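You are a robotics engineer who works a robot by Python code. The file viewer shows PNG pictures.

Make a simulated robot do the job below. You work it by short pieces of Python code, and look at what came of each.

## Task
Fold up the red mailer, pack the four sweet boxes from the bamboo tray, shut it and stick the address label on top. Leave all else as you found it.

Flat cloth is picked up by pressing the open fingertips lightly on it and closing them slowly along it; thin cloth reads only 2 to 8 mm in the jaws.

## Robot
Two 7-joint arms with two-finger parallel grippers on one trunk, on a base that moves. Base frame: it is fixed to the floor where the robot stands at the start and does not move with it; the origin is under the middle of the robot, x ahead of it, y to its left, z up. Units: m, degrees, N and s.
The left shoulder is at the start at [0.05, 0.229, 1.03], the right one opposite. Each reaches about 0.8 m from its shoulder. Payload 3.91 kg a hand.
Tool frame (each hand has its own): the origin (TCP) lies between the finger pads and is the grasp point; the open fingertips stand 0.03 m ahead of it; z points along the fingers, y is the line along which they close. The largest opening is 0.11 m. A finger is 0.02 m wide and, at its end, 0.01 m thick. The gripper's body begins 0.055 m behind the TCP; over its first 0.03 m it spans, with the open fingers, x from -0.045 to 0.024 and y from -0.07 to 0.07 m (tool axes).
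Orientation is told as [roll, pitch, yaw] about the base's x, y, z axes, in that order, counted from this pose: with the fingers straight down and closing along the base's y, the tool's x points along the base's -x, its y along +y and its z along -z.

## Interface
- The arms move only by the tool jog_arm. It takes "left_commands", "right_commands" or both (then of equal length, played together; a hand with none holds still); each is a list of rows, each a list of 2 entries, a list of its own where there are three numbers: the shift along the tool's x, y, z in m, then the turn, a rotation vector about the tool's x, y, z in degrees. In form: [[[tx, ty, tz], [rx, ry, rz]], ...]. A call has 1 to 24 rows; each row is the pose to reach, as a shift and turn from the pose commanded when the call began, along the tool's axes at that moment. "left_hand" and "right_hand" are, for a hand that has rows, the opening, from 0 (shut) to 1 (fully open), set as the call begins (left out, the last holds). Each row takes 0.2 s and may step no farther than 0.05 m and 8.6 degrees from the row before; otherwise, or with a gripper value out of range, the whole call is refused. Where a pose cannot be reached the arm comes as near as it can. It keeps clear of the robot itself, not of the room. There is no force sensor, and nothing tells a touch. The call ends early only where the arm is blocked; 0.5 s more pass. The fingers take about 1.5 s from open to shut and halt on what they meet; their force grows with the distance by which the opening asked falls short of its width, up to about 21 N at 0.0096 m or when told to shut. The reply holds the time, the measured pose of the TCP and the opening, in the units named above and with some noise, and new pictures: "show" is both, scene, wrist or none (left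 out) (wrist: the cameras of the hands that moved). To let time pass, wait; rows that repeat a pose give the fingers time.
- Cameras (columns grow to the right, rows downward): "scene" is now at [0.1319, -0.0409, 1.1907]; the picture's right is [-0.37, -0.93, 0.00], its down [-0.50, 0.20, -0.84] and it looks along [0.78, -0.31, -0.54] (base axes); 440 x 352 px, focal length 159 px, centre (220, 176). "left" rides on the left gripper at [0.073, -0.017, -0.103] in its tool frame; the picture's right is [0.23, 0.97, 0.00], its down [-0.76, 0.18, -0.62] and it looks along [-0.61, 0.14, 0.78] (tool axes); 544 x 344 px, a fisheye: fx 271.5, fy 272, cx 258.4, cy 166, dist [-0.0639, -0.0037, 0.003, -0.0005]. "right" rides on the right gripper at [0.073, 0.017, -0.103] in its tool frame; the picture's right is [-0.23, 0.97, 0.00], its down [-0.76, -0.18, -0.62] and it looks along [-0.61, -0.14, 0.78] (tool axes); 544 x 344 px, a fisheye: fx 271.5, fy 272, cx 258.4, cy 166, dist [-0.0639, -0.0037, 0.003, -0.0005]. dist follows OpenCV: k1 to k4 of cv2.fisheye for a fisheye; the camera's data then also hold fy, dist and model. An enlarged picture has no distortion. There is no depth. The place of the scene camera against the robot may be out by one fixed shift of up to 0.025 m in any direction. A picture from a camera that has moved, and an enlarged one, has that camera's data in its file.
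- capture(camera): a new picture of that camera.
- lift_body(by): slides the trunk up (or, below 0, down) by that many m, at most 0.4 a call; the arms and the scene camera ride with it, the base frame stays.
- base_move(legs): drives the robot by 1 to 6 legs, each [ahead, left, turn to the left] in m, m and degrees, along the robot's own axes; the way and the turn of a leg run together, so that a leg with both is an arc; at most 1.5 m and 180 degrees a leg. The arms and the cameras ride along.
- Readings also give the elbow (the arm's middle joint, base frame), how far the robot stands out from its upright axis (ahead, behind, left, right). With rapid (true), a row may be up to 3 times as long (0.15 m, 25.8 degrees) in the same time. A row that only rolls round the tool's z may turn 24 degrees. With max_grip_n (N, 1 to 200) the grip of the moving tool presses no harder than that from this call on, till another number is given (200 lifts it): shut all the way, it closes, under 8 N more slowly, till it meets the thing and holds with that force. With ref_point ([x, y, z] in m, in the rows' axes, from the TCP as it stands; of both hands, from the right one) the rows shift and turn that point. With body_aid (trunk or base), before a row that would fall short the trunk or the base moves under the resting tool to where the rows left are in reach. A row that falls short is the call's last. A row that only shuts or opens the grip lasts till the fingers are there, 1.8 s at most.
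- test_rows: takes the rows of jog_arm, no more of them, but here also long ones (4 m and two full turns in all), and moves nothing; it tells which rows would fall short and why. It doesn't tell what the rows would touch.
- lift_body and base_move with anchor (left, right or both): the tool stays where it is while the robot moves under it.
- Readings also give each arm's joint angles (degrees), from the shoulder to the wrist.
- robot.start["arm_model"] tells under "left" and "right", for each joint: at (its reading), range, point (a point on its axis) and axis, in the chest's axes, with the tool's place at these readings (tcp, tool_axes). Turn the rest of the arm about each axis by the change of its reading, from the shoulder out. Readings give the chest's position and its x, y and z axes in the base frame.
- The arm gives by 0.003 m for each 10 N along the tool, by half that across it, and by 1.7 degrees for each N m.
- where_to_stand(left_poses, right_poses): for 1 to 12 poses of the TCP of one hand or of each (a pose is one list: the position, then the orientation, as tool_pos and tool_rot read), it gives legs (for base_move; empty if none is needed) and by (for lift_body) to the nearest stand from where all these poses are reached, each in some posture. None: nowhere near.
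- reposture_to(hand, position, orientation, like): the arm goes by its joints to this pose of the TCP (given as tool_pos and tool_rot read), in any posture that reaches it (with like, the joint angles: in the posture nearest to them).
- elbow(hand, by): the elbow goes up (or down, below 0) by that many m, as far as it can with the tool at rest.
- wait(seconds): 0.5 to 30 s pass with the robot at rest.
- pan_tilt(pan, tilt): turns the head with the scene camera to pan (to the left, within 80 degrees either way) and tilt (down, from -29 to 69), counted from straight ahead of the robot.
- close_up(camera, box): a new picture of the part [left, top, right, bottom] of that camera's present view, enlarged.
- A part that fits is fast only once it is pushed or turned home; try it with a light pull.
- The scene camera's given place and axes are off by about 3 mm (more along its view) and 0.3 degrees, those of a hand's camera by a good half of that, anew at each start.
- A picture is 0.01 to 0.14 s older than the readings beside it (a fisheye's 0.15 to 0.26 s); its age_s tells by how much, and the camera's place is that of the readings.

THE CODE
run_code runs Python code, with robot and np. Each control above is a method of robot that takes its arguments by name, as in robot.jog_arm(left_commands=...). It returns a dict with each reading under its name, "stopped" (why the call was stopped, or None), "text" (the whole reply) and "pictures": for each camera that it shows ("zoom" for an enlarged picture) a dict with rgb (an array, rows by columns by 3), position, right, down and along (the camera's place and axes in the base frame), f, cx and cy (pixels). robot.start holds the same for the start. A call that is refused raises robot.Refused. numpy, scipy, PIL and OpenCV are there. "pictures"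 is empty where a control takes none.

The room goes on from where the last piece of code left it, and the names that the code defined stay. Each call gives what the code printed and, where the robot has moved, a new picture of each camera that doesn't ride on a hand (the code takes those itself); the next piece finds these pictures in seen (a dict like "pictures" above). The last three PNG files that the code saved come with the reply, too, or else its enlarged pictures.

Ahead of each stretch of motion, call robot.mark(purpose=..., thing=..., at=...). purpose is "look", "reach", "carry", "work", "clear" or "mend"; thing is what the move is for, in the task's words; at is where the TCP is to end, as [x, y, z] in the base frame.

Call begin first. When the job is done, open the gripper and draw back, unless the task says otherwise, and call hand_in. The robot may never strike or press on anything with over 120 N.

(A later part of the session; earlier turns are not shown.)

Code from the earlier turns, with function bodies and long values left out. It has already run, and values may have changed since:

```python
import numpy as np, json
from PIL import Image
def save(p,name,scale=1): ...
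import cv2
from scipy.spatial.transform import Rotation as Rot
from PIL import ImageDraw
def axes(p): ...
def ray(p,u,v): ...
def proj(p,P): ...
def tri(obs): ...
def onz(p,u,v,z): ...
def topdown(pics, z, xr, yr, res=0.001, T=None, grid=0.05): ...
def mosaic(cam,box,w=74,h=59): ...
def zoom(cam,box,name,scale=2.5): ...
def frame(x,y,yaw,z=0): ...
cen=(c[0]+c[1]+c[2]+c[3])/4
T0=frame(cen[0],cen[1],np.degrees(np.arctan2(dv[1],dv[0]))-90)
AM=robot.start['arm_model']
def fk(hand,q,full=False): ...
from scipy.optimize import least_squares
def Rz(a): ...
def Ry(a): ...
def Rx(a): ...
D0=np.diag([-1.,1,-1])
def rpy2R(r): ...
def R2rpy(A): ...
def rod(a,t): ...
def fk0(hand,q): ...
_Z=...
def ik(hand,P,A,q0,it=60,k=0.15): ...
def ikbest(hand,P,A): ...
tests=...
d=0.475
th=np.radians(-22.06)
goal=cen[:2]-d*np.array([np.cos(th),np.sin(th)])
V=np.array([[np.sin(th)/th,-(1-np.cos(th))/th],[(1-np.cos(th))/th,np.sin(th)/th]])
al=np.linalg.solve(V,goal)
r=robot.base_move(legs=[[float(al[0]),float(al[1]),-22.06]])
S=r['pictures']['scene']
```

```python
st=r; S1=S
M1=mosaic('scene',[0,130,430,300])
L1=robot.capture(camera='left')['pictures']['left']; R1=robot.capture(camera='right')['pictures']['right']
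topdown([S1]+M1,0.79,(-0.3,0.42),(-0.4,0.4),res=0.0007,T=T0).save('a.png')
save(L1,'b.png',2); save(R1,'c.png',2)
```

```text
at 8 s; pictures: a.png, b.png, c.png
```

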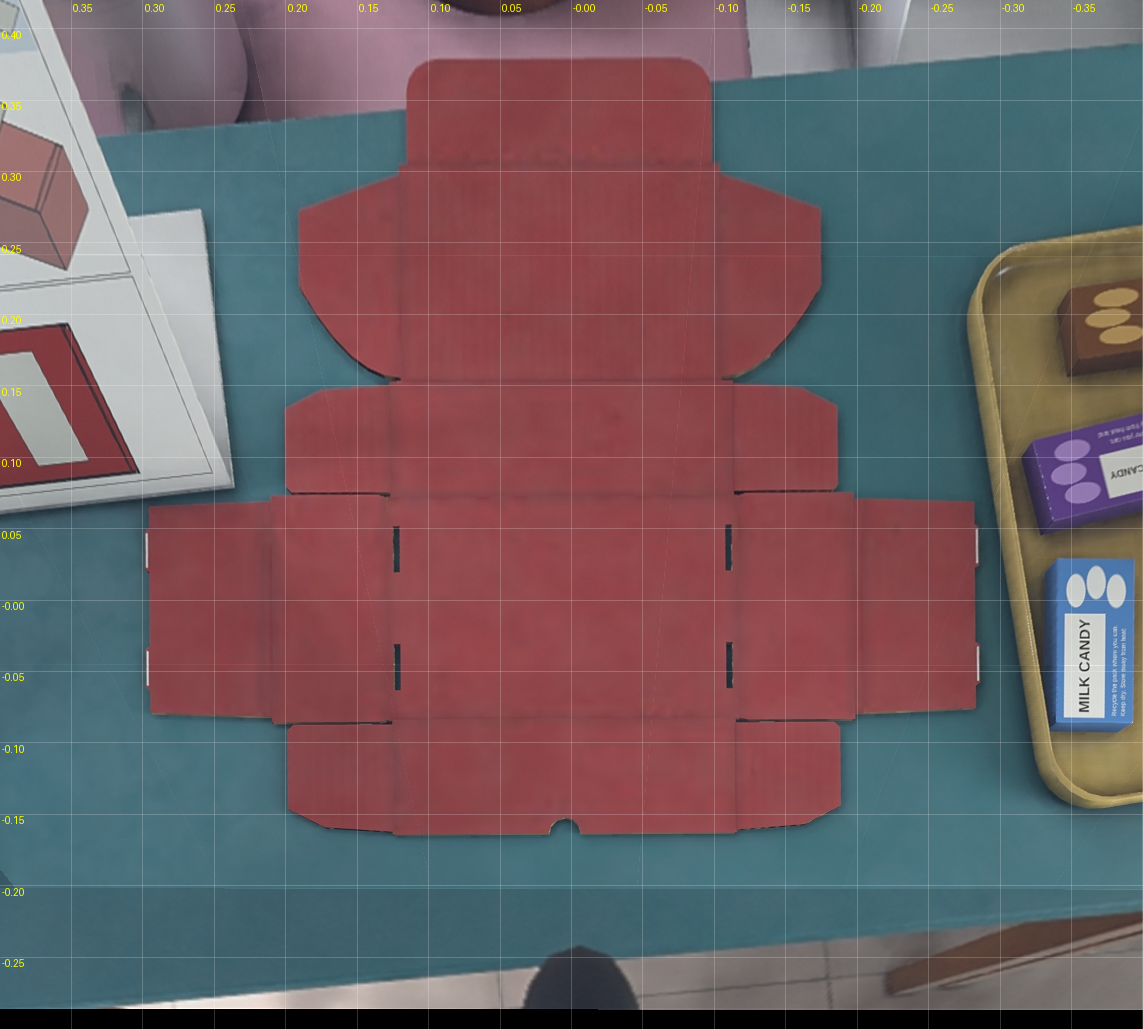

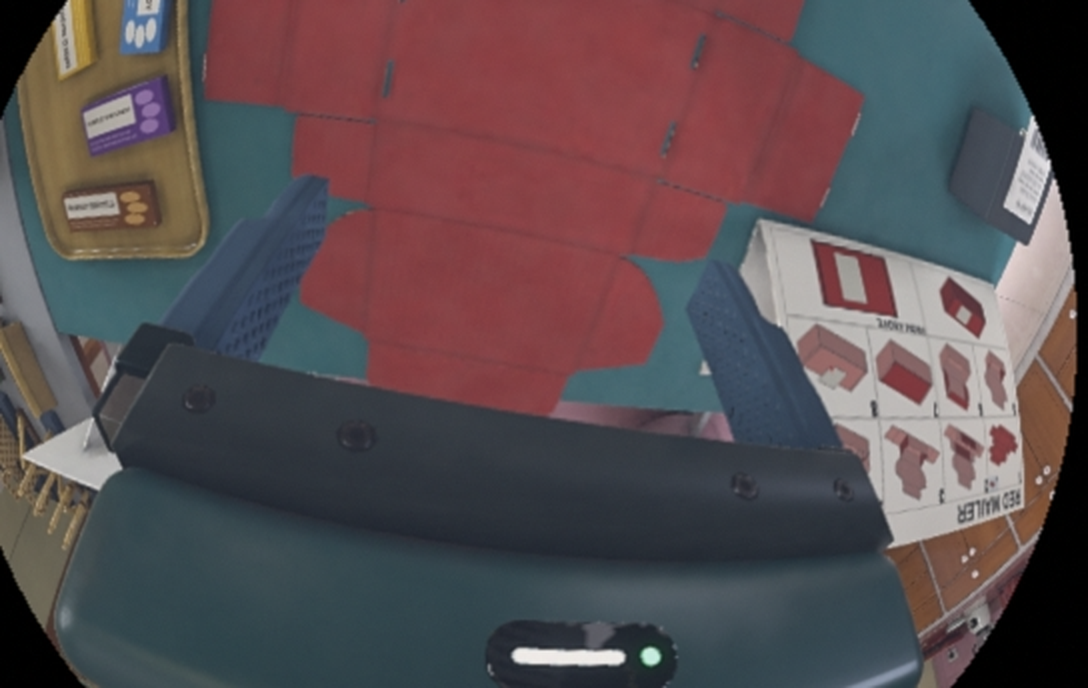

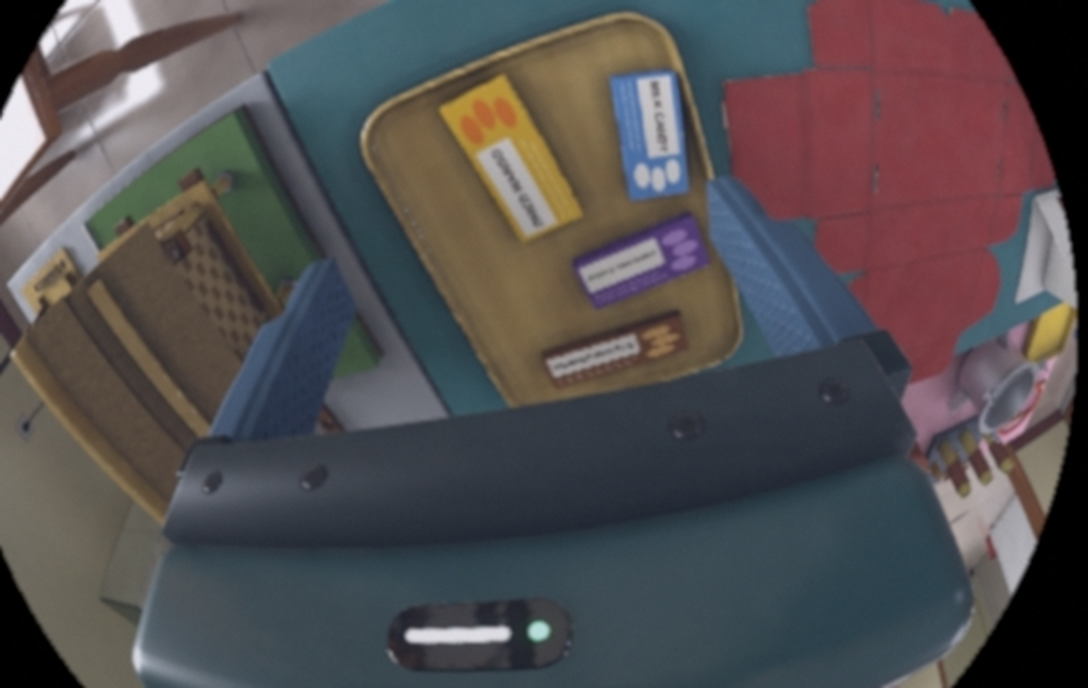

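```python
z1=zoom('scene',[30,135,165,225],'a.png')
z2=zoom('scene',[188,105,264,165],'b.png')
z3=zoom('scene',[0,215,90,290],'c.png')
```

```text
at 8 s; pictures: a.png, b.png, c.png
```

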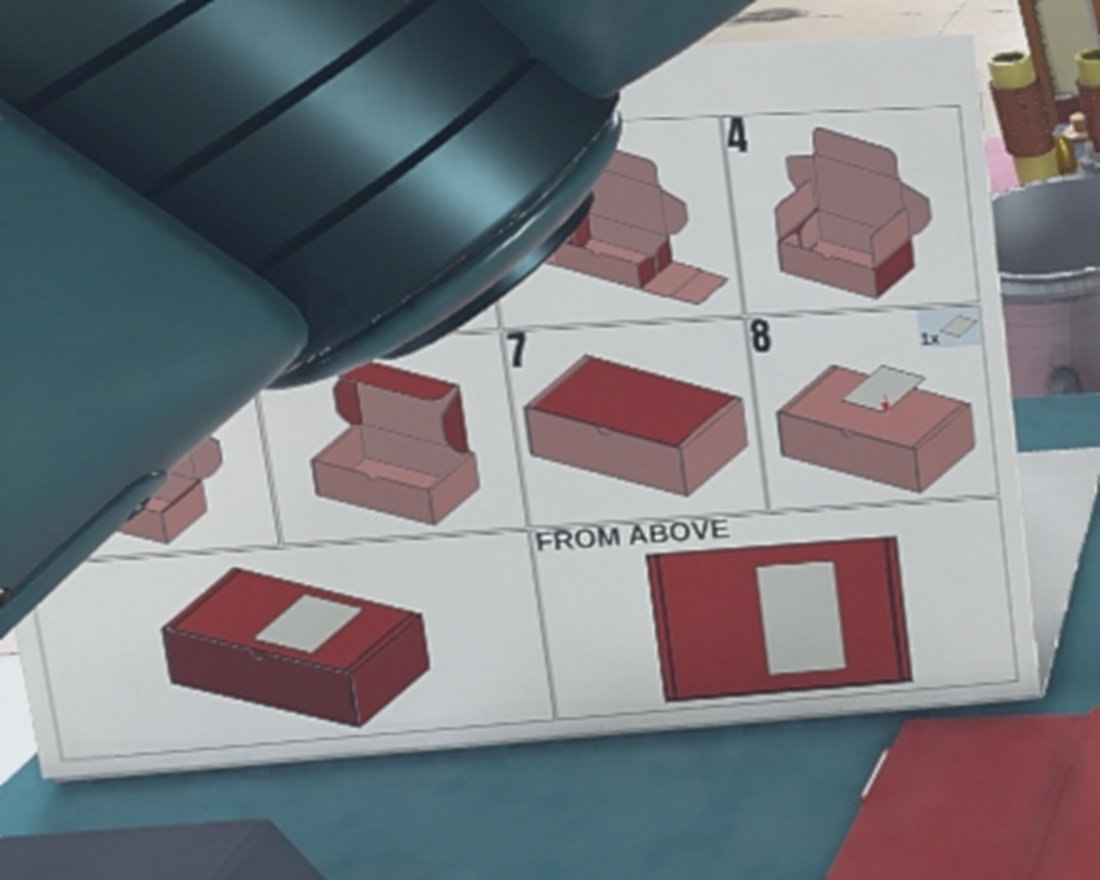

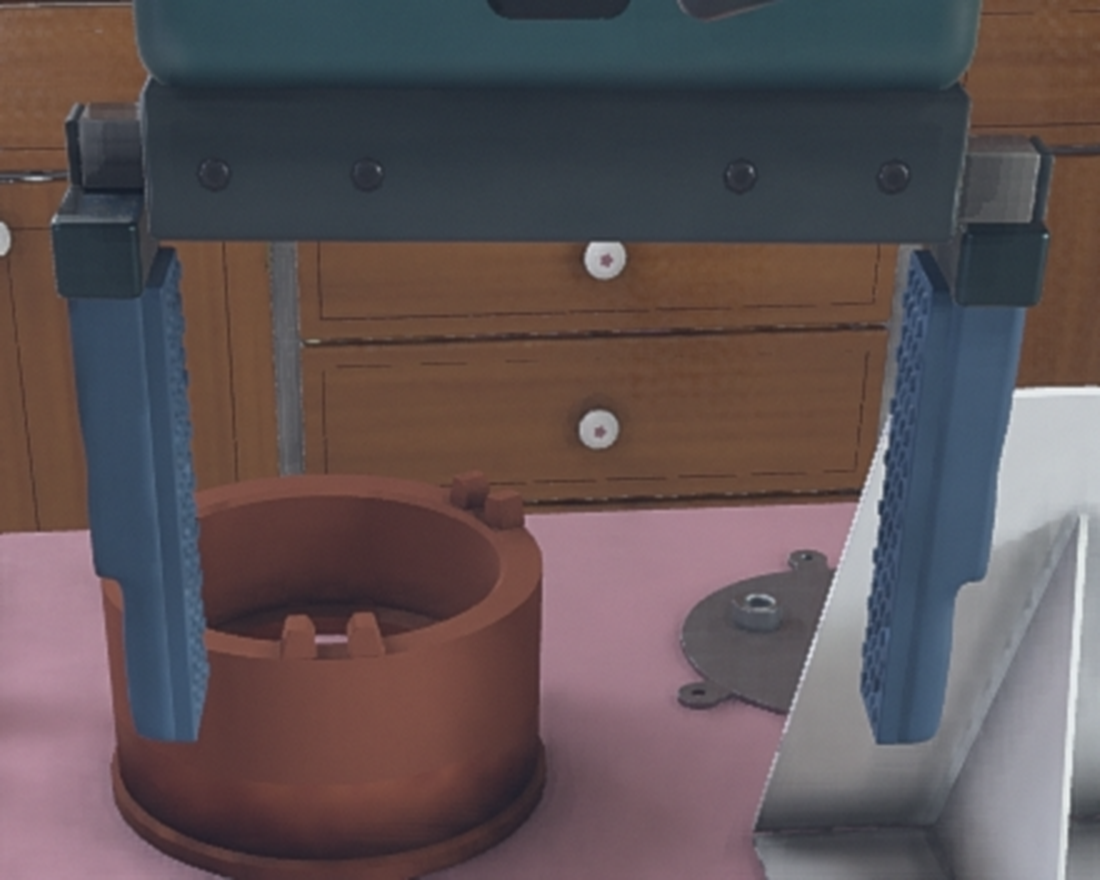

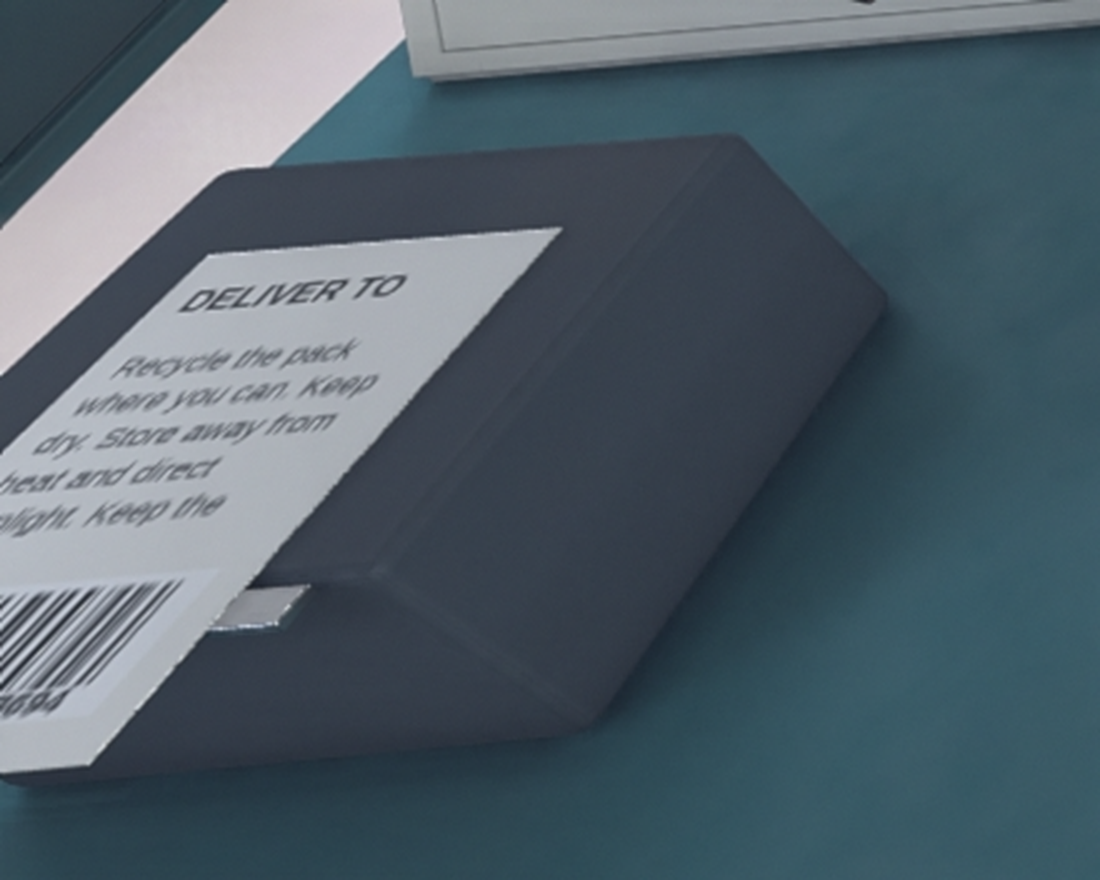

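```python
TW=T0.copy(); RW=TW[:3,:3]; tW=TW[:3,3]
def toW(p): return RW.T@(np.array(p,float)-tW)
def toB(p): return RW@np.array(p,float)+tW
CAL={'scene':(np.zeros(3),np.zeros(3)),'left':(np.zeros(3),np.zeros(3)),'right':(np.zeros(3),np.zeros(3))}
def Wpic(p,cam,cal=None):
    dp,dr=(cal or CAL)[cam]
    q=dict(p); A=RW.T@axes(p); pos=toW(p['position'])
    if cam=='scene': pos=pos+dp; A=Rot.from_rotvec(dr).as_matrix()@A
    else: pos=pos+A@dp; A=A@Rot.from_rotvec(dr).as_matrix()
    q['position']=pos; q['right'],q['down'],q['along']=A.T
    return q
def meas(r,h): return toW(r[h+'_tool_pos']),RW.T@rpy2R(r[h+'_tool_rot'])
P,A=meas(st,'left'); print(P,A)
zz=Wpic(z2,'scene'); print(zz['position'])
for s in (1,-1):
    for x in (0.01,-0.01):
        print(s,x,proj(zz,P+A@[x,s*0.055,0.03])*2.5)
ML=[robot.close_up(camera='left',box=b)['pictures']['zoom'] for b in ([90,0,270,114],[250,0,440,120],[130,80,350,215])]
MR=[robot.close_up(camera='right',box=b)['pictures']['zoom'] for b in ([350,0,530,114],[350,70,530,184])]
for nm,ps,cam in (('a.png',[L1]+ML,'left'),('b.png',[R1]+MR,'right')):
    topdown([Wpic(p,cam) for p in ps],0.78,(-0.3,0.42),(-0.4,0.4),res=0.0007).save(nm)
```

```text
[ 0.0047 -0.0138  1.0942] [[-1.      0.0024  0.    ]
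 [ 0.0024  1.      0.0017]
 [ 0.      0.0017 -1.    ]]
[-0.3381 -0.0039  1.2628]
1 0.01 [192.3936 825.32  ]
1 -0.01 [203.447  766.4871]
-1 0.01 [847.9988 826.4279]
-1 -0.01 [832.6691 767.5432]
at 8 s; pictures: a.png, b.png
```

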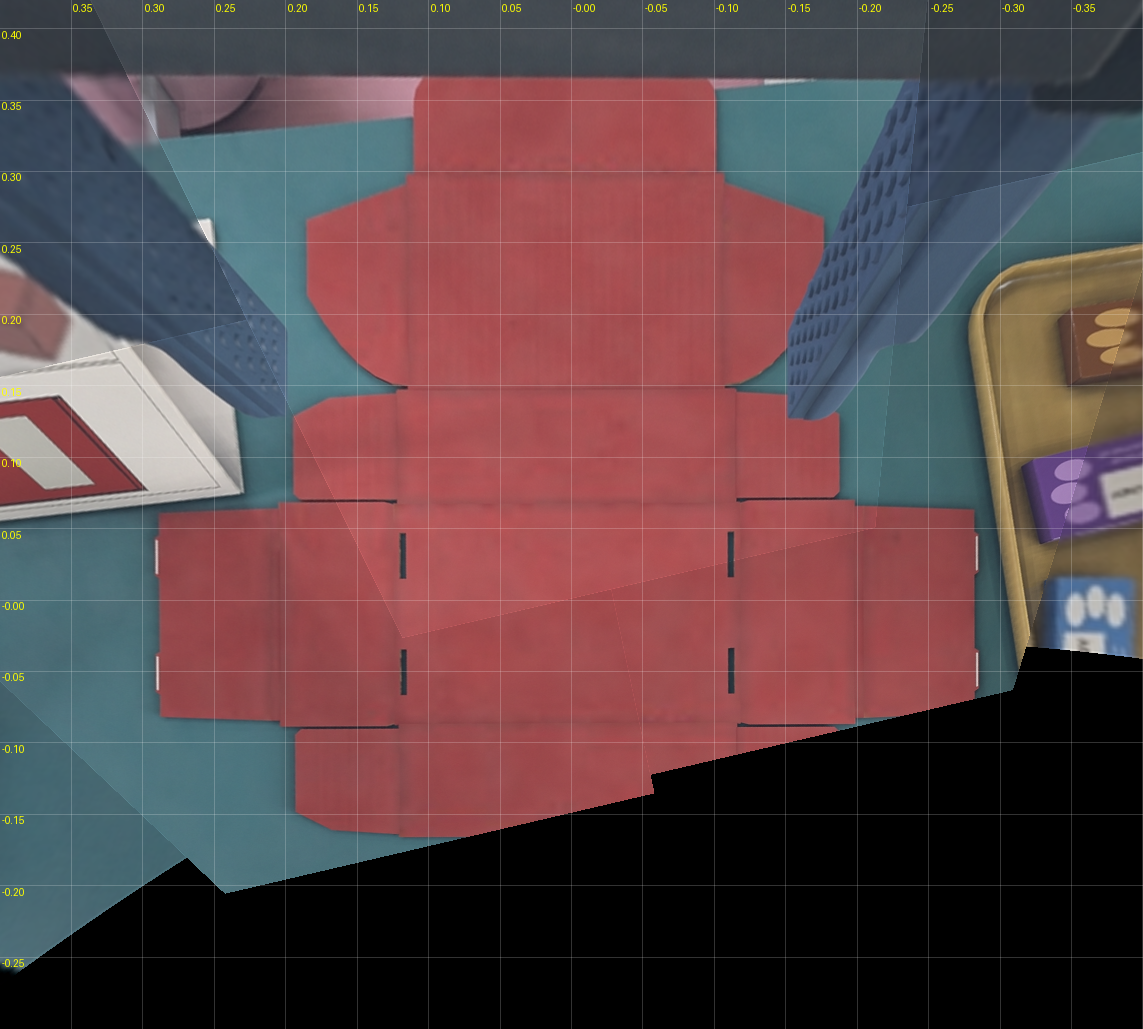

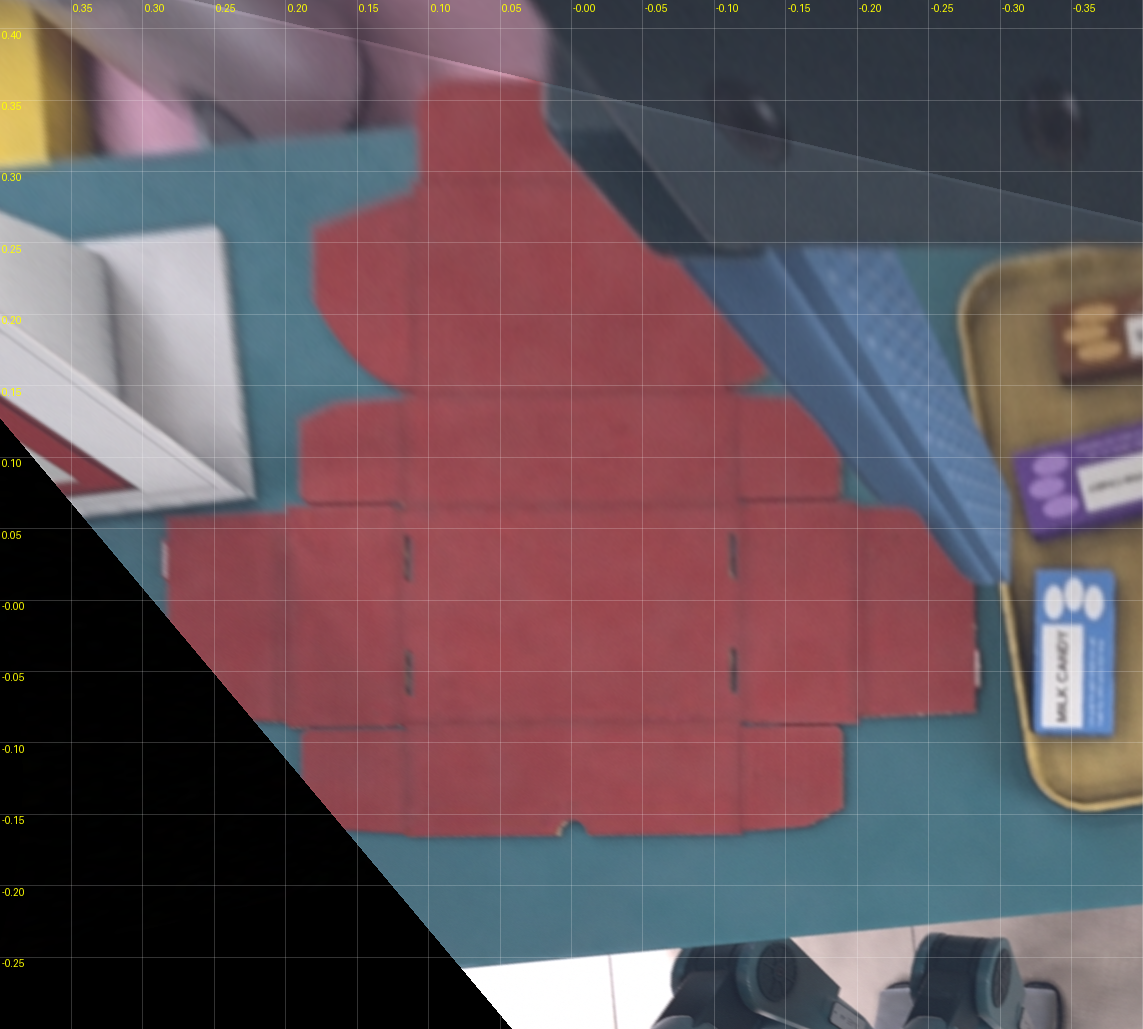

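```python
res=0.0007; XR=(-0.3,0.42); YR=(-0.4,0.4)
Z0={'scene':0.79,'left':0.777,'right':0.777}
PS={'scene':[S1]+M1,'left':[L1]+ML,'right':[R1]+MR}
TD={c:np.array(topdown([Wpic(p,c) for p in PS[c]],Z0[c],XR,YR,res=res,grid=0)).astype(np.float32) for c in PS}
red=lambda im:(im[...,0]-im[...,1])/(im.sum(-1)+1)
feats=[(396,549),(397,667),(728,547),(729,665),(150,713),(150,507),(975,502),(975,709),(286,407),(838,405),(299,209),(821,207),(289,810),(840,805),(565,822),(399,166),(720,164),(395,380),(725,380),(280,724),(850,720)]
obs=[]
for (c,r_) in feats:
    t=red(TD['scene'])[r_-30:r_+31,c-30:c+31]; o={'scene':(c,r_)}
    for cam in ('left','right'):
        s=red(TD[cam])[r_-50:r_+51,c-50:c+51]
        m=cv2.matchTemplate(s,t,cv2.TM_CCOEFF_NORMED); i,j=np.unravel_index(m.argmax(),m.shape)
        if m.max()>0.85 and 0<i<40 and 0<j<40:
            di=(m[i-1,j]-m[i+1,j])/(2*(m[i-1,j]-2*m[i,j]+m[i+1,j])); dj=(m[i,j-1]-m[i,j+1])/(2*(m[i,j-1]-2*m[i,j]+m[i,j+1]))
            o[cam]=(c+j-20+dj,r_+i-20+di)
    obs.append(o); print({k:np.round(np.array(v)-[c,r_],1) for k,v in o.items()},c,r_)
base={c:Wpic(PS[c][0],c) for c in PS}
raw={c:PS[c][0] for c in PS}
pix=[{c:proj(base[c],[XR[1]-o[c][1]*res,YR[1]-o[c][0]*res,Z0[c]]) for c in o} for o in obs]
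tipobs=[(P+A@[0.01,0.055,0.03],np.array([197,741])/2.5),(P+A@[0.01,-0.055,0.03],np.array([877,742])/2.5)]
def unpack(x): return {c:(x[6*i:6*i+3],x[6*i+3:6*i+6]) for i,c in enumerate(['scene','left','right'])}
def resid(x):
    cal=unpack(x); z=x[18]; out=[]; pp={c:Wpic(raw[c],c,cal) for c in raw}
    for o in pix:
        if len(o)<2: continue
        pts=np.array([onz(pp[c],*o[c],z)[:2] for c in o]); out+=list(((pts-pts.mean(0))/0.0005).ravel())
    zq=Wpic(z2,'scene',cal)
    for X,uv in tipobs: out+=list((proj(zq,X)-uv)/1.5)
    out+=list(x[0:3]/0.015)+list(x[3:6]/0.004)+list(x[6:9]/0.0012)+list(x[9:12]/0.0025)+list(x[12:15]/0.0012)+list(x[15:18]/0.0025)
    return np.array(out)
sol=least_squares(resid,np.r_[np.zeros(18),0.777],loss='soft_l1'); print(unpack(sol.x),sol.x[18],np.sqrt(np.mean(sol.fun**2)))
cov=np.linalg.inv(sol.jac.T@sol.jac); print(np.sqrt(np.diag(cov)))
```

```text
{'scene': array([0, 0]), 'left': array([4.9, 5.4]), 'right': array([6.8, 7.5])} 396 549
{'scene': array([0, 0]), 'left': array([4.7, 4.7]), 'right': array([6.5, 4.2])} 397 667
{'scene': array([0, 0]), 'left': array([3.2, 5.5]), 'right': array([1.1, 6.5])} 728 547
{'scene': array([0, 0]), 'left': array([2.6, 5.5]), 'right': array([0.8, 4.5])} 729 665
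{'scene': array([0, 0]), 'left': array([6.5, 3.8])} 150 713
{'scene': array([0, 0]), 'left': array([6.9, 5.7]), 'right': array([11.1,  7.8])} 150 507
{'scene': array([0, 0]), 'left': array([2.6, 6.3])} 975 502
{'scene': array([0, 0]), 'left': array([ 1. , -6.3]), 'right': array([-1.1,  3.2])} 975 709
{'scene': array([0, 0]), 'left': array([6., 6.]), 'right': array([8.2, 9. ])} 286 407
{'scene': array([0, 0]), 'left': array([ 4. , 16.9])} 838 405
{'scene': array([0, 0]), 'left': array([5.8, 6. ]), 'right': array([ 8.3, 12.2])} 299 209
{'scene': array([0, 0]), 'left': array([4.4, 5.9])} 821 207
{'scene': array([0, 0]), 'left': array([4.9, 3.5])} 289 810
{'scene': array([0, 0]), 'right': array([0.4, 2.4])} 840 805
{'scene': array([0, 0]), 'right': array([3.6, 1.9])} 565 822
{'scene': array([0, 0]), 'left': array([5.6, 5.7]), 'right': array([ 7.3, 13.6])} 399 166
{'scene': array([0, 0]), 'left': array([5.3, 5.8])} 720 164
{'scene': array([0, 0]), 'left': array([6.5, 5.8]), 'right': array([10.1, 10. ])} 395 380
{'scene': array([0, 0]), 'left': array([3.4, 5.9]), 'right': array([-1.,  8.])} 725 380
{'scene': array([0, 0]), 'left': array([5.5, 4. ]), 'right': array([9.9, 2.8])} 280 724
{'scene': array([0, 0]), 'right': array([0.4, 2.9])} 850 720
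{'scene': (array([-0.0002,  0.0029, -0.0158]), array([-0.0031,  0.0009, -0.0013])), 'left': (array([0.0034, 0.0015, 0.0015]), array([ 0.0032,  0.0015, -0.0011])), 'right': (array([ 0.0008,  0.0009, -0.003 ]), array([0.0004, 0.0008, 0.0011]))} 0.7784708702983207 1.621986273384218
[0.0018 0.0011 0.0012 0.0019 0.0018 0.002  0.0011 0.0012 0.0019 0.0026
 0.0022 0.0018 0.0015 0.0012 0.0022 0.0015 0.0017 0.0017 0.0021]
at 8 s; pictures: none, as the robot has not moved
```

```python
pix[7].pop('left'); pix[9].pop('left')
sol=least_squares(resid,np.r_[np.zeros(18),0.777],loss='soft_l1'); CAL=unpack(sol.x); print(CAL,sol.x[18],np.sqrt(np.mean(sol.fun**2)))
ZB=sol.x[18]
W1=[Wpic(p,'scene') for p in [S1]+M1]
topdown(W1,ZB,(-0.2,0.16),(-0.02,0.32),res=0.0003,grid=0.02).save('a.png')
topdown(W1,ZB,(-0.2,0.16),(-0.34,0.0),res=0.0003,grid=0.02).save('b.png')
topdown(W1,ZB,(0.06,0.40),(-0.22,0.22),res=0.0004,grid=0.02).save('c.png')
```

```text
{'scene': (array([-0.0001,  0.0024, -0.016 ]), array([-0.0019,  0.0005, -0.0005])), 'left': (array([0.0025, 0.0011, 0.0021]), array([ 0.0013,  0.0037, -0.0003])), 'right': (array([ 0.0006,  0.0007, -0.0028]), array([-0.0003,  0.0009,  0.0015]))} 0.7778021756029583 0.6738559314750869
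at 8 s; pictures: a.png, b.png, c.png
```

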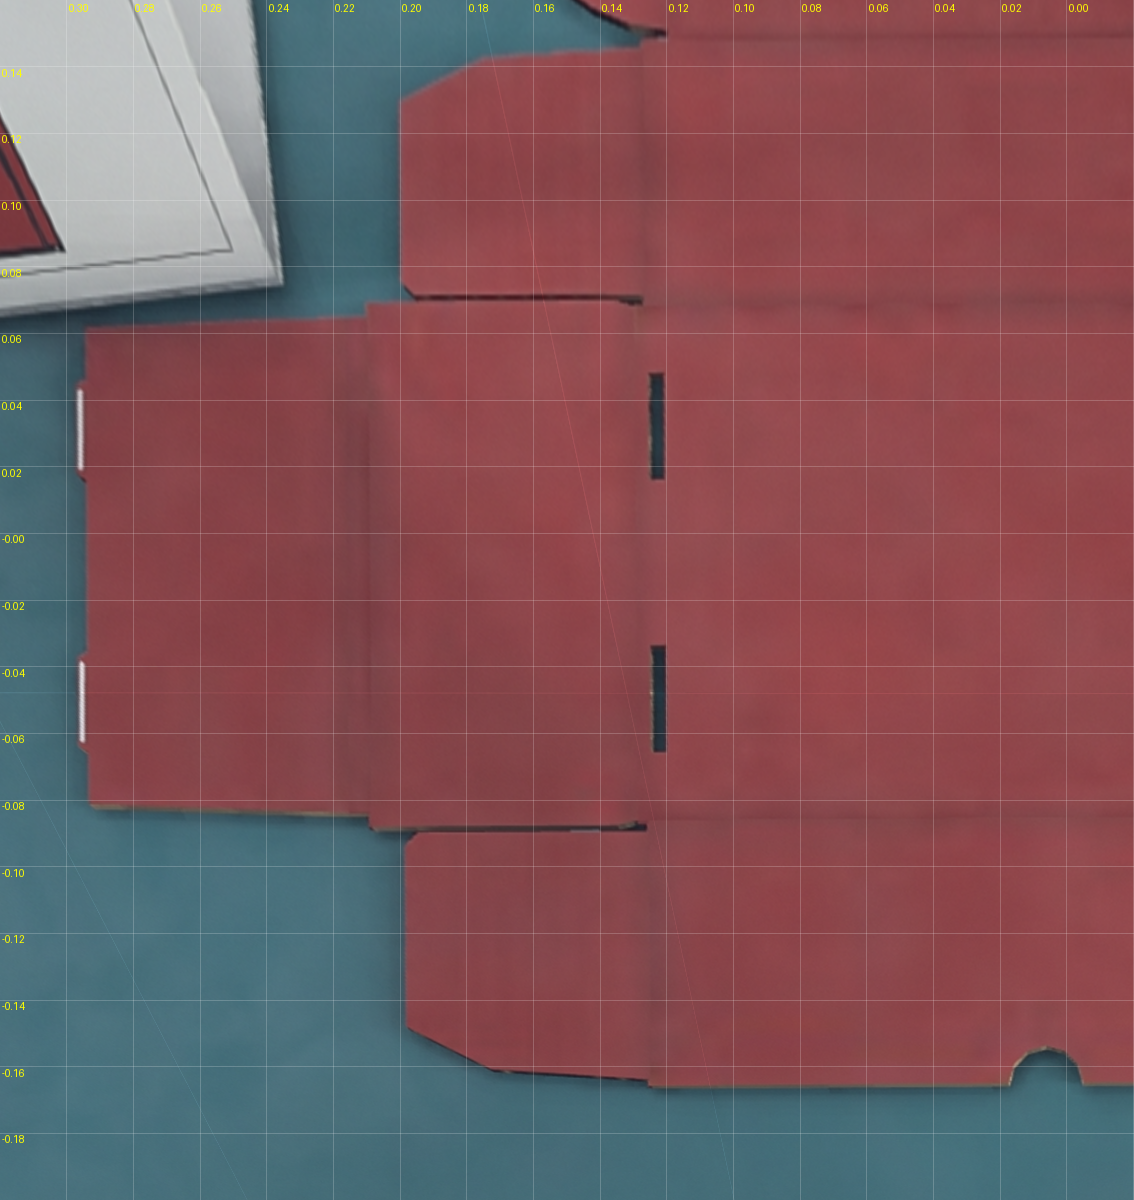

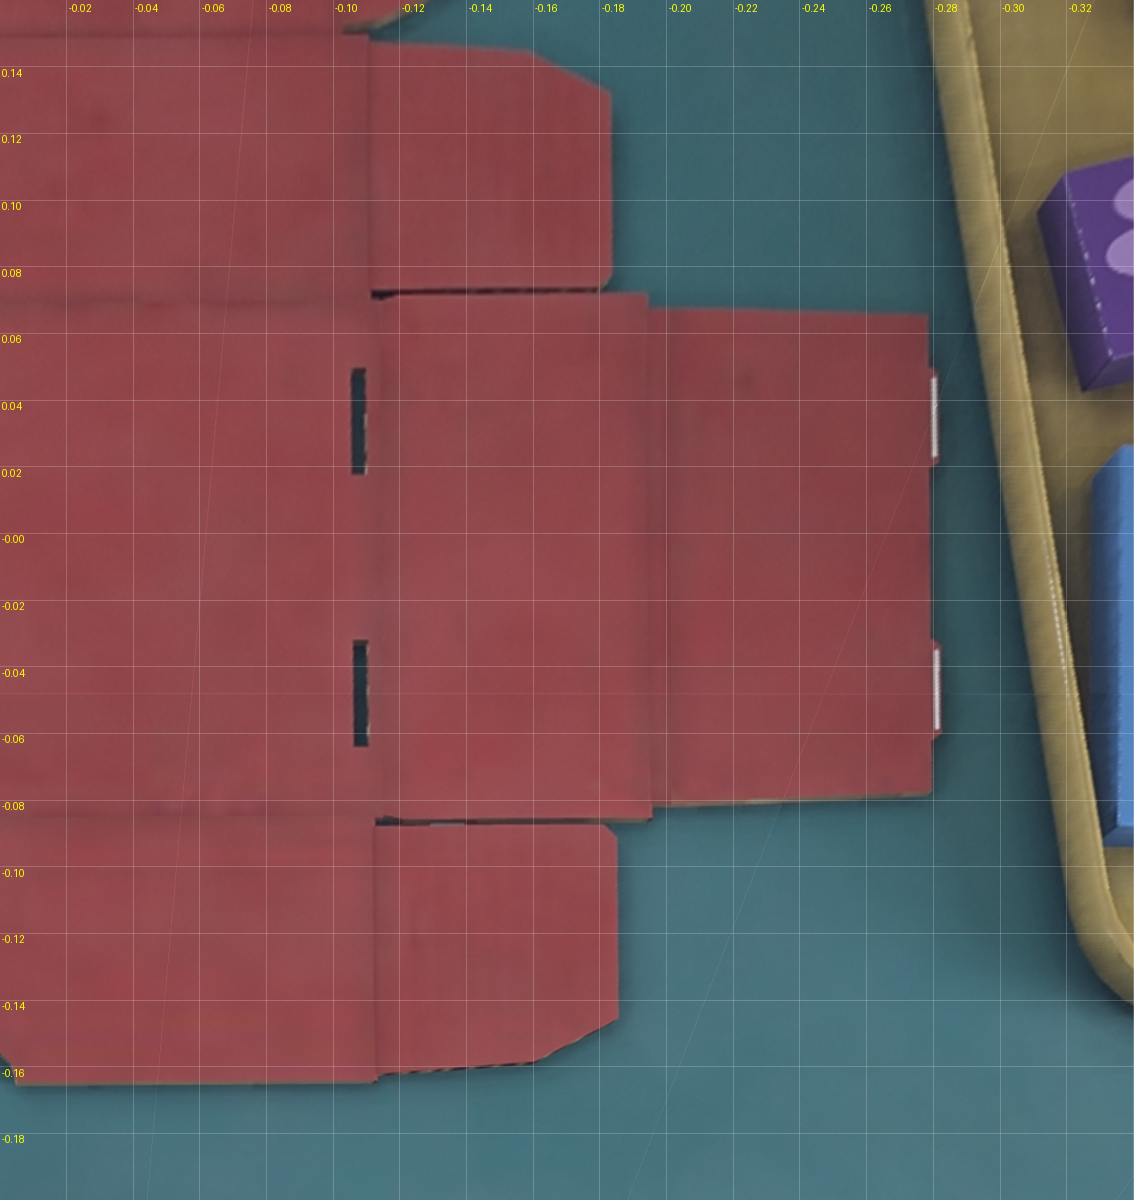

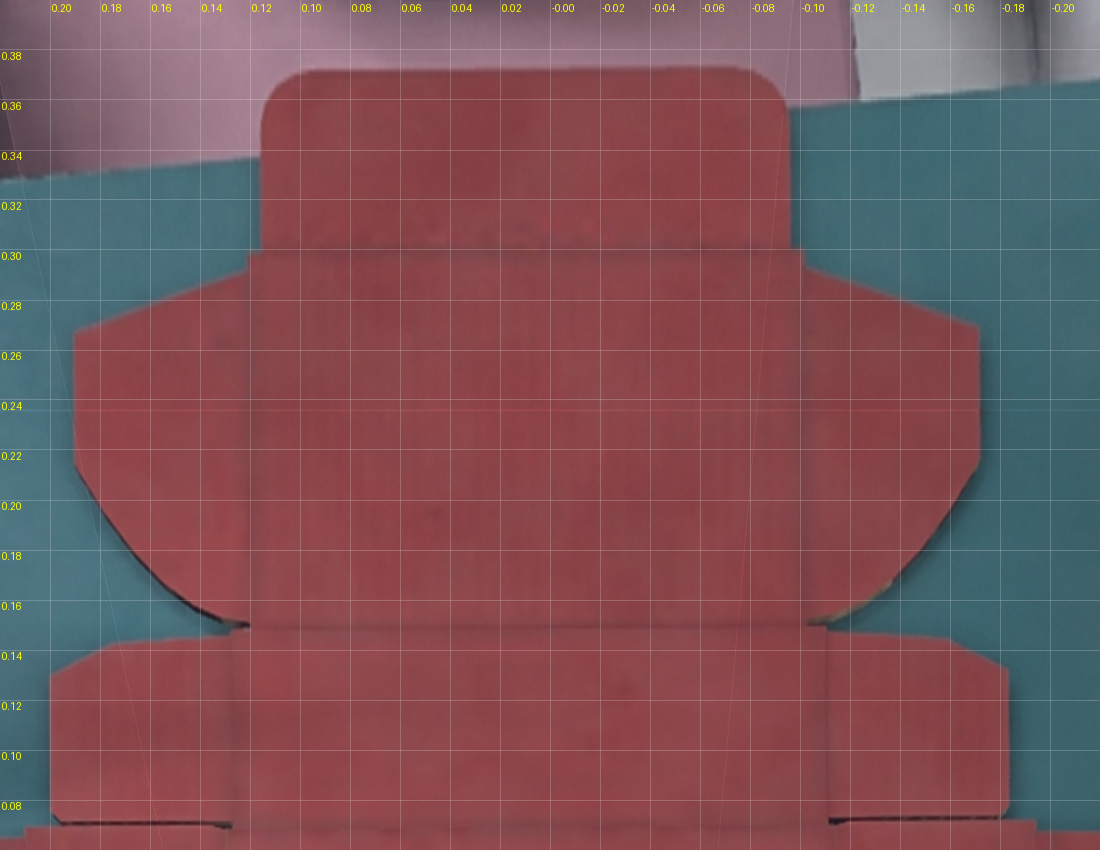

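```python
from scipy.spatial.transform import Slerp
from scipy.interpolate import PchipInterpolator
CMD={h:meas(st,h) for h in ('left','right')}
LAST=st
def ori(yaw=0,ry=0,rx=0): return Rx(rx)@Ry(ry)@Rz(yaw)@D0
def rows_for(h,poses):
    P0,A0=CMD[h]
    return [[(A0.T@(np.array(P)-P0)).tolist(),Rot.from_matrix(A0.T@A).as_rotvec(degrees=True).tolist()] for P,A in poses]
def path(h,wps,n=None,v=0.04,w=7.5,start=None,ease=True):
    pts=[start or CMD[h]]+[(np.array(P,float),A) for P,A in wps]
    seg=[max(np.linalg.norm(b[0]-a[0])/v,np.degrees(Rot.from_matrix(a[1].T@b[1]).magnitude())/w,1e-3) for a,b in zip(pts[:-1],pts[1:])]
    s=np.r_[0,np.cumsum(seg)]
    f=PchipInterpolator(s,np.array([p[0] for p in pts])); sl=Slerp(s,Rot.from_matrix([p[1] for p in pts]))
    def make(n):
        t=np.arange(1,n+1)/n
        if ease and n>=4:
            wt=np.ones(n); wt[0]=0.6; wt[-1]=0.4; wt[-2]=0.8; t=np.cumsum(wt)/wt.sum()
        t=np.minimum(t*s[-1],s[-1])
        return [(f(x),sl(x).as_matrix()) for x in t]
    if n: return make(n)
    n=max(1,int(np.ceil(s[-1]-1e-6))); n+= (1 if n>=4 and ease else 0)
    while True:
        o=make(n); q=[pts[0]]+o
        if all(np.linalg.norm(b[0]-a[0])<0.0495 and np.degrees(Rot.from_matrix(a[1].T@b[1]).magnitude())<8.5 for a,b in zip(q[:-1],q[1:])): return o
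        n+=1
def both(lw,rw,**k):
    n=max(len(path('left',lw,**k)),len(path('right',rw,**k)))
    return path('left',lw,n=n,**k),path('right',rw,n=n,**k)
def status(r,hs=('left','right')):
    for h in hs:
        P,A=meas(r,h); c=CMD[h]
        print(f"{h}: P={P} err_mm={np.round((P-c[0])*1000,1)} rot_err={np.round(Rot.from_matrix(A@c[1].T).as_rotvec(degrees=True),1)} gap={r[h+'_finger_gap']} q={r[h+'_joint angles']}")
def go(left=None,right=None,lh=None,rh=None,grip=None,quiet=False,**kw):
    global LAST
    n=max(len(left or []),len(right or []))
    if left and len(left)<n: left=left+[left[-1]]*(n-len(left))
    if right and len(right)<n: right=right+[right[-1]]*(n-len(right))
    k=int(np.ceil(n/24)); m=int(np.ceil(n/k))
    for i in range(0,n,m):
        a=dict(kw)
        if left:
            a['left_commands']=rows_for('left',left[i:i+m])
            if lh is not None: a['left_hand']=float(lh)
        if right:
            a['right_commands']=rows_for('right',right[i:i+m])
            if rh is not None: a['right_hand']=float(rh)
        if grip: a['max_grip_n']=grip
        r=robot.jog_arm(**a); LAST=r
        if left: CMD['left']=left[i:i+m][-1]
        if right: CMD['right']=right[i:i+m][-1]
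        extra=[l for l in r['text'].split('\n') if l.split(':')[0] not in r]
        if r['stopped'] or extra: print('STOP/NOTE',r['stopped'],extra)
        if r['stopped']: break
    if not quiet: status(r,[h for h,x in (('left',left),('right',right)) if x])
    return r
def sync(*hs):
    for h in hs: CMD[h]=meas(LAST,h)
def test(left=None,right=None):
    a={}
    n=max(len(left or []),len(right or []))
    idx=np.unique(np.linspace(0,n-1,min(n,24)).round().astype(int))
    if left: a['left_commands']=rows_for('left',[left[min(i,len(left)-1)] for i in idx])
    if right: a['right_commands']=rows_for('right',[right[min(i,len(right)-1)] for i in idx])
    print('TEST',n,robot.test_rows(**a)['text'])
def mark(purpose,thing,P): robot.mark(purpose=purpose,thing=thing,at=[round(float(x),4) for x in toB(P)])
def tcp(pt,A,off): return np.array(pt,float)-A@np.array(off,float)
ZT=ZB-0.002
AL=ori(-90); AR=ori(90,ry=-3)
PL=np.array([0.020,0.080,ZB+0.03+0.008])
PR=tcp([-0.171,-0.05,ZT+0.008],AR,[0,0.035,0.03])
l,r_=both([(PL+[0,0,0.08],ori(-80)),(PL,AL)],[(PR+[0,-0.03,0.09],ori(80,ry=-3)),(PR,AR)])
test(l,r_)
```

```text
TEST 15 right hand would fall short: row 11, 12, 13, 14, 15 (row 11: joint 1, 2 at its end (1 is at the shoulder); short by 0.014 m and 3.0 degrees; another posture of the arm reaches the last pose; with body_aid the robot looks for a place from which the rows are in reach)
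at 8 s; pictures: scene
```

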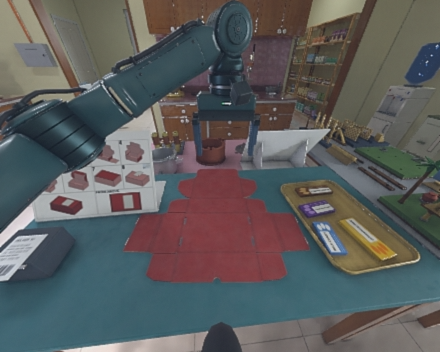

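```python
def chestW(r=None):
    r=r or LAST
    return toW(r['chest position']),RW.T@np.array(r['chest axes']).T
def ikW(h,P,A,q0=None):
    c,C=chestW(); 
    if q0 is None: return ikbest(h,C.T@(P-c),C.T@A)
    return ik(h,C.T@(P-c),C.T@A,q0)
mark('reach','red mailer',PL)
go(left=path('left',[(PL+[0,0,0.08],ori(-80)),(PL,AL)]),lh=0.5)
PH=PR+[0,-0.03,0.09]; AH=ori(85,ry=-3)
q,e,m=ikW('right',PH,AH,[70,25,-95,120,70,-88,10]); print(q,e,m)
mark('reach','red mailer front wall',PR)
r=robot.reposture_to(hand='right',position=toB(PH).tolist(),orientation=R2rpy(RW@AH).tolist(),like=q.tolist()); LAST=r; print(r['text']); sync('right','left')
test(right=path('right',[(PR,AR)]))
```

```text
left: P=[0.0211 0.0805 0.8151] err_mm=[ 1.1  0.5 -0.7] rot_err=[ 0.  -0.1  0.3] gap=0.0546 q=[79.5, 23.5, -93.7, 84.3, 81.0, -81.3, -27.9]
[ 95.431   31.9343 -97.8062 125.0426  87.9372 -83.4744   8.0351] 2.1023846316858979e-16 18.957438890286724
time_s: 14.9
left_tool_pos: [0.7303, -0.5215, 0.8161]
left_tool_rot: [0.1, 0.0, -111.7]
left_finger_gap: 0.0546
left_joint angles: [78.5, 23.4, -93.3, 83.8, 80.2, -81.1, -28.0]
left_elbow: [0.6794, -0.2305, 1.0533]
right_tool_pos: [0.5245, -0.61, 0.9065]
right_tool_rot: [-3.0, -0.2, 63.0]
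right_finger_gap: 0.1101
right_joint angles: [92.4, 31.8, -96.2, 125.0, 85.9, -84.9, 8.3]
right_elbow: [0.4005, -0.8845, 1.1232]
trunk travel left (down, up): [-0.333, 0.17]
robot x, y, heading: [0.2418, -0.4147, -22.2]
stands out: [0.551, 0.295, 0.396, 0.435]
chest position: [0.2413, -0.4123, 1.113]
chest axes: [[0.9264, -0.3764, 0.0008], [0.3764, 0.9264, 0.0001], [-0.0008, 0.0002, 1.0]]
head pan, tilt: [0.0, 36.0]
TEST 3 every row is in reach
at 15 s; pictures: scene
```

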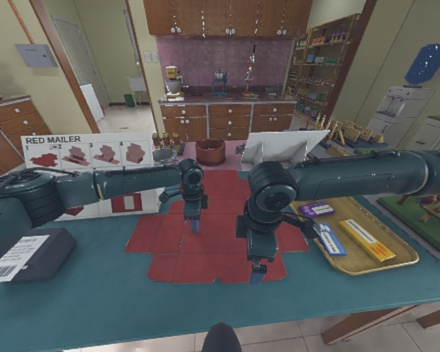

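```python
mark('reach','red mailer front wall',PR)
PL2=np.array([0.020,0.080,ZB+0.03-0.004])
rr=path('right',[(PR,AR)],n=6); ll=path('left',[(PL2,AL)],n=6)
go(ll,rr,rh=0.07/0.11)
def cap(cam): return Wpic(robot.capture(camera=cam)['pictures'][cam],cam)
def zoomW(cam,box,name=None,scale=2.5):
    p=robot.close_up(camera=cam,box=[int(round(b)) for b in box])['pictures']['zoom']
    if name: save(p,name,scale)
    return Wpic(p,cam)
def zoomat(cam,X,w,name=None,scale=2.5,marks=None):
    f=cap(cam); H,Wd=f['rgb'].shape[:2]; u,v=proj(f,X); h=w*H/Wd
    u=np.clip(u,w/2,Wd-w/2); v=np.clip(v,h/2,H-h/2)
    p=zoomW(cam,[u-w/2,v-h/2,u+w/2,v+h/2])
    if name: draw(p,name,scale,marks)
    return p
def draw(p,name,scale=2.5,marks=None,lines=None):
    im=Image.fromarray(p['rgb']); im=im.resize((int(im.width*scale),int(im.height*scale)),Image.LANCZOS); d=ImageDraw.Draw(im)
    for X in (marks if marks is not None else []):
        u,v=proj(p,X)*scale; d.ellipse([u-3,v-3,u+3,v+3],outline=(255,255,0))
    for Ln in (lines or []):
        Ln=np.array(Ln); pts=np.vstack([np.linspace(a,b,8) for a,b in zip(Ln[:-1],Ln[1:])]); uv=proj(p,pts)*scale
        d.line([tuple(x) for x in uv],fill=(0,255,0),width=1)
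    im.save(name)
def tips(h):
    P,A=meas(LAST,h); g=LAST[h+'_finger_gap']/2
    return [P+A@[x,s*(g+t),0.03] for s in (1,-1) for x in (0.01,-0.01) for t in (0,0.01)]
zoomat('right',tips('right')[0],130,'a.png',2,tips('right'))
zoomat('scene',tips('right')[0],74,'b.png',2.5,tips('right'))
zoomat('left',meas(LAST,'left')[0]+[0,0,-0.03],220,'c.png',2,tips('left'))
```

```text
left: P=[0.0198 0.0792 0.8132] err_mm=[-0.2 -0.8  9.4] rot_err=[-0.  -0.1 -0. ] gap=0.0551 q=[78.2, 23.1, -93.2, 83.2, 80.1, -81.1, -28.8]
right: P=[-0.136  -0.0516  0.8157] err_mm=[ 1.6 -1.6  0.1] rot_err=[ 0.1  0.1 -0.4] gap=0.07 q=[82.3, 24.9, -103.8, 117.5, 72.7, -78.6, 5.8]
at 17 s; pictures: scene, a.png, b.png, c.png
```

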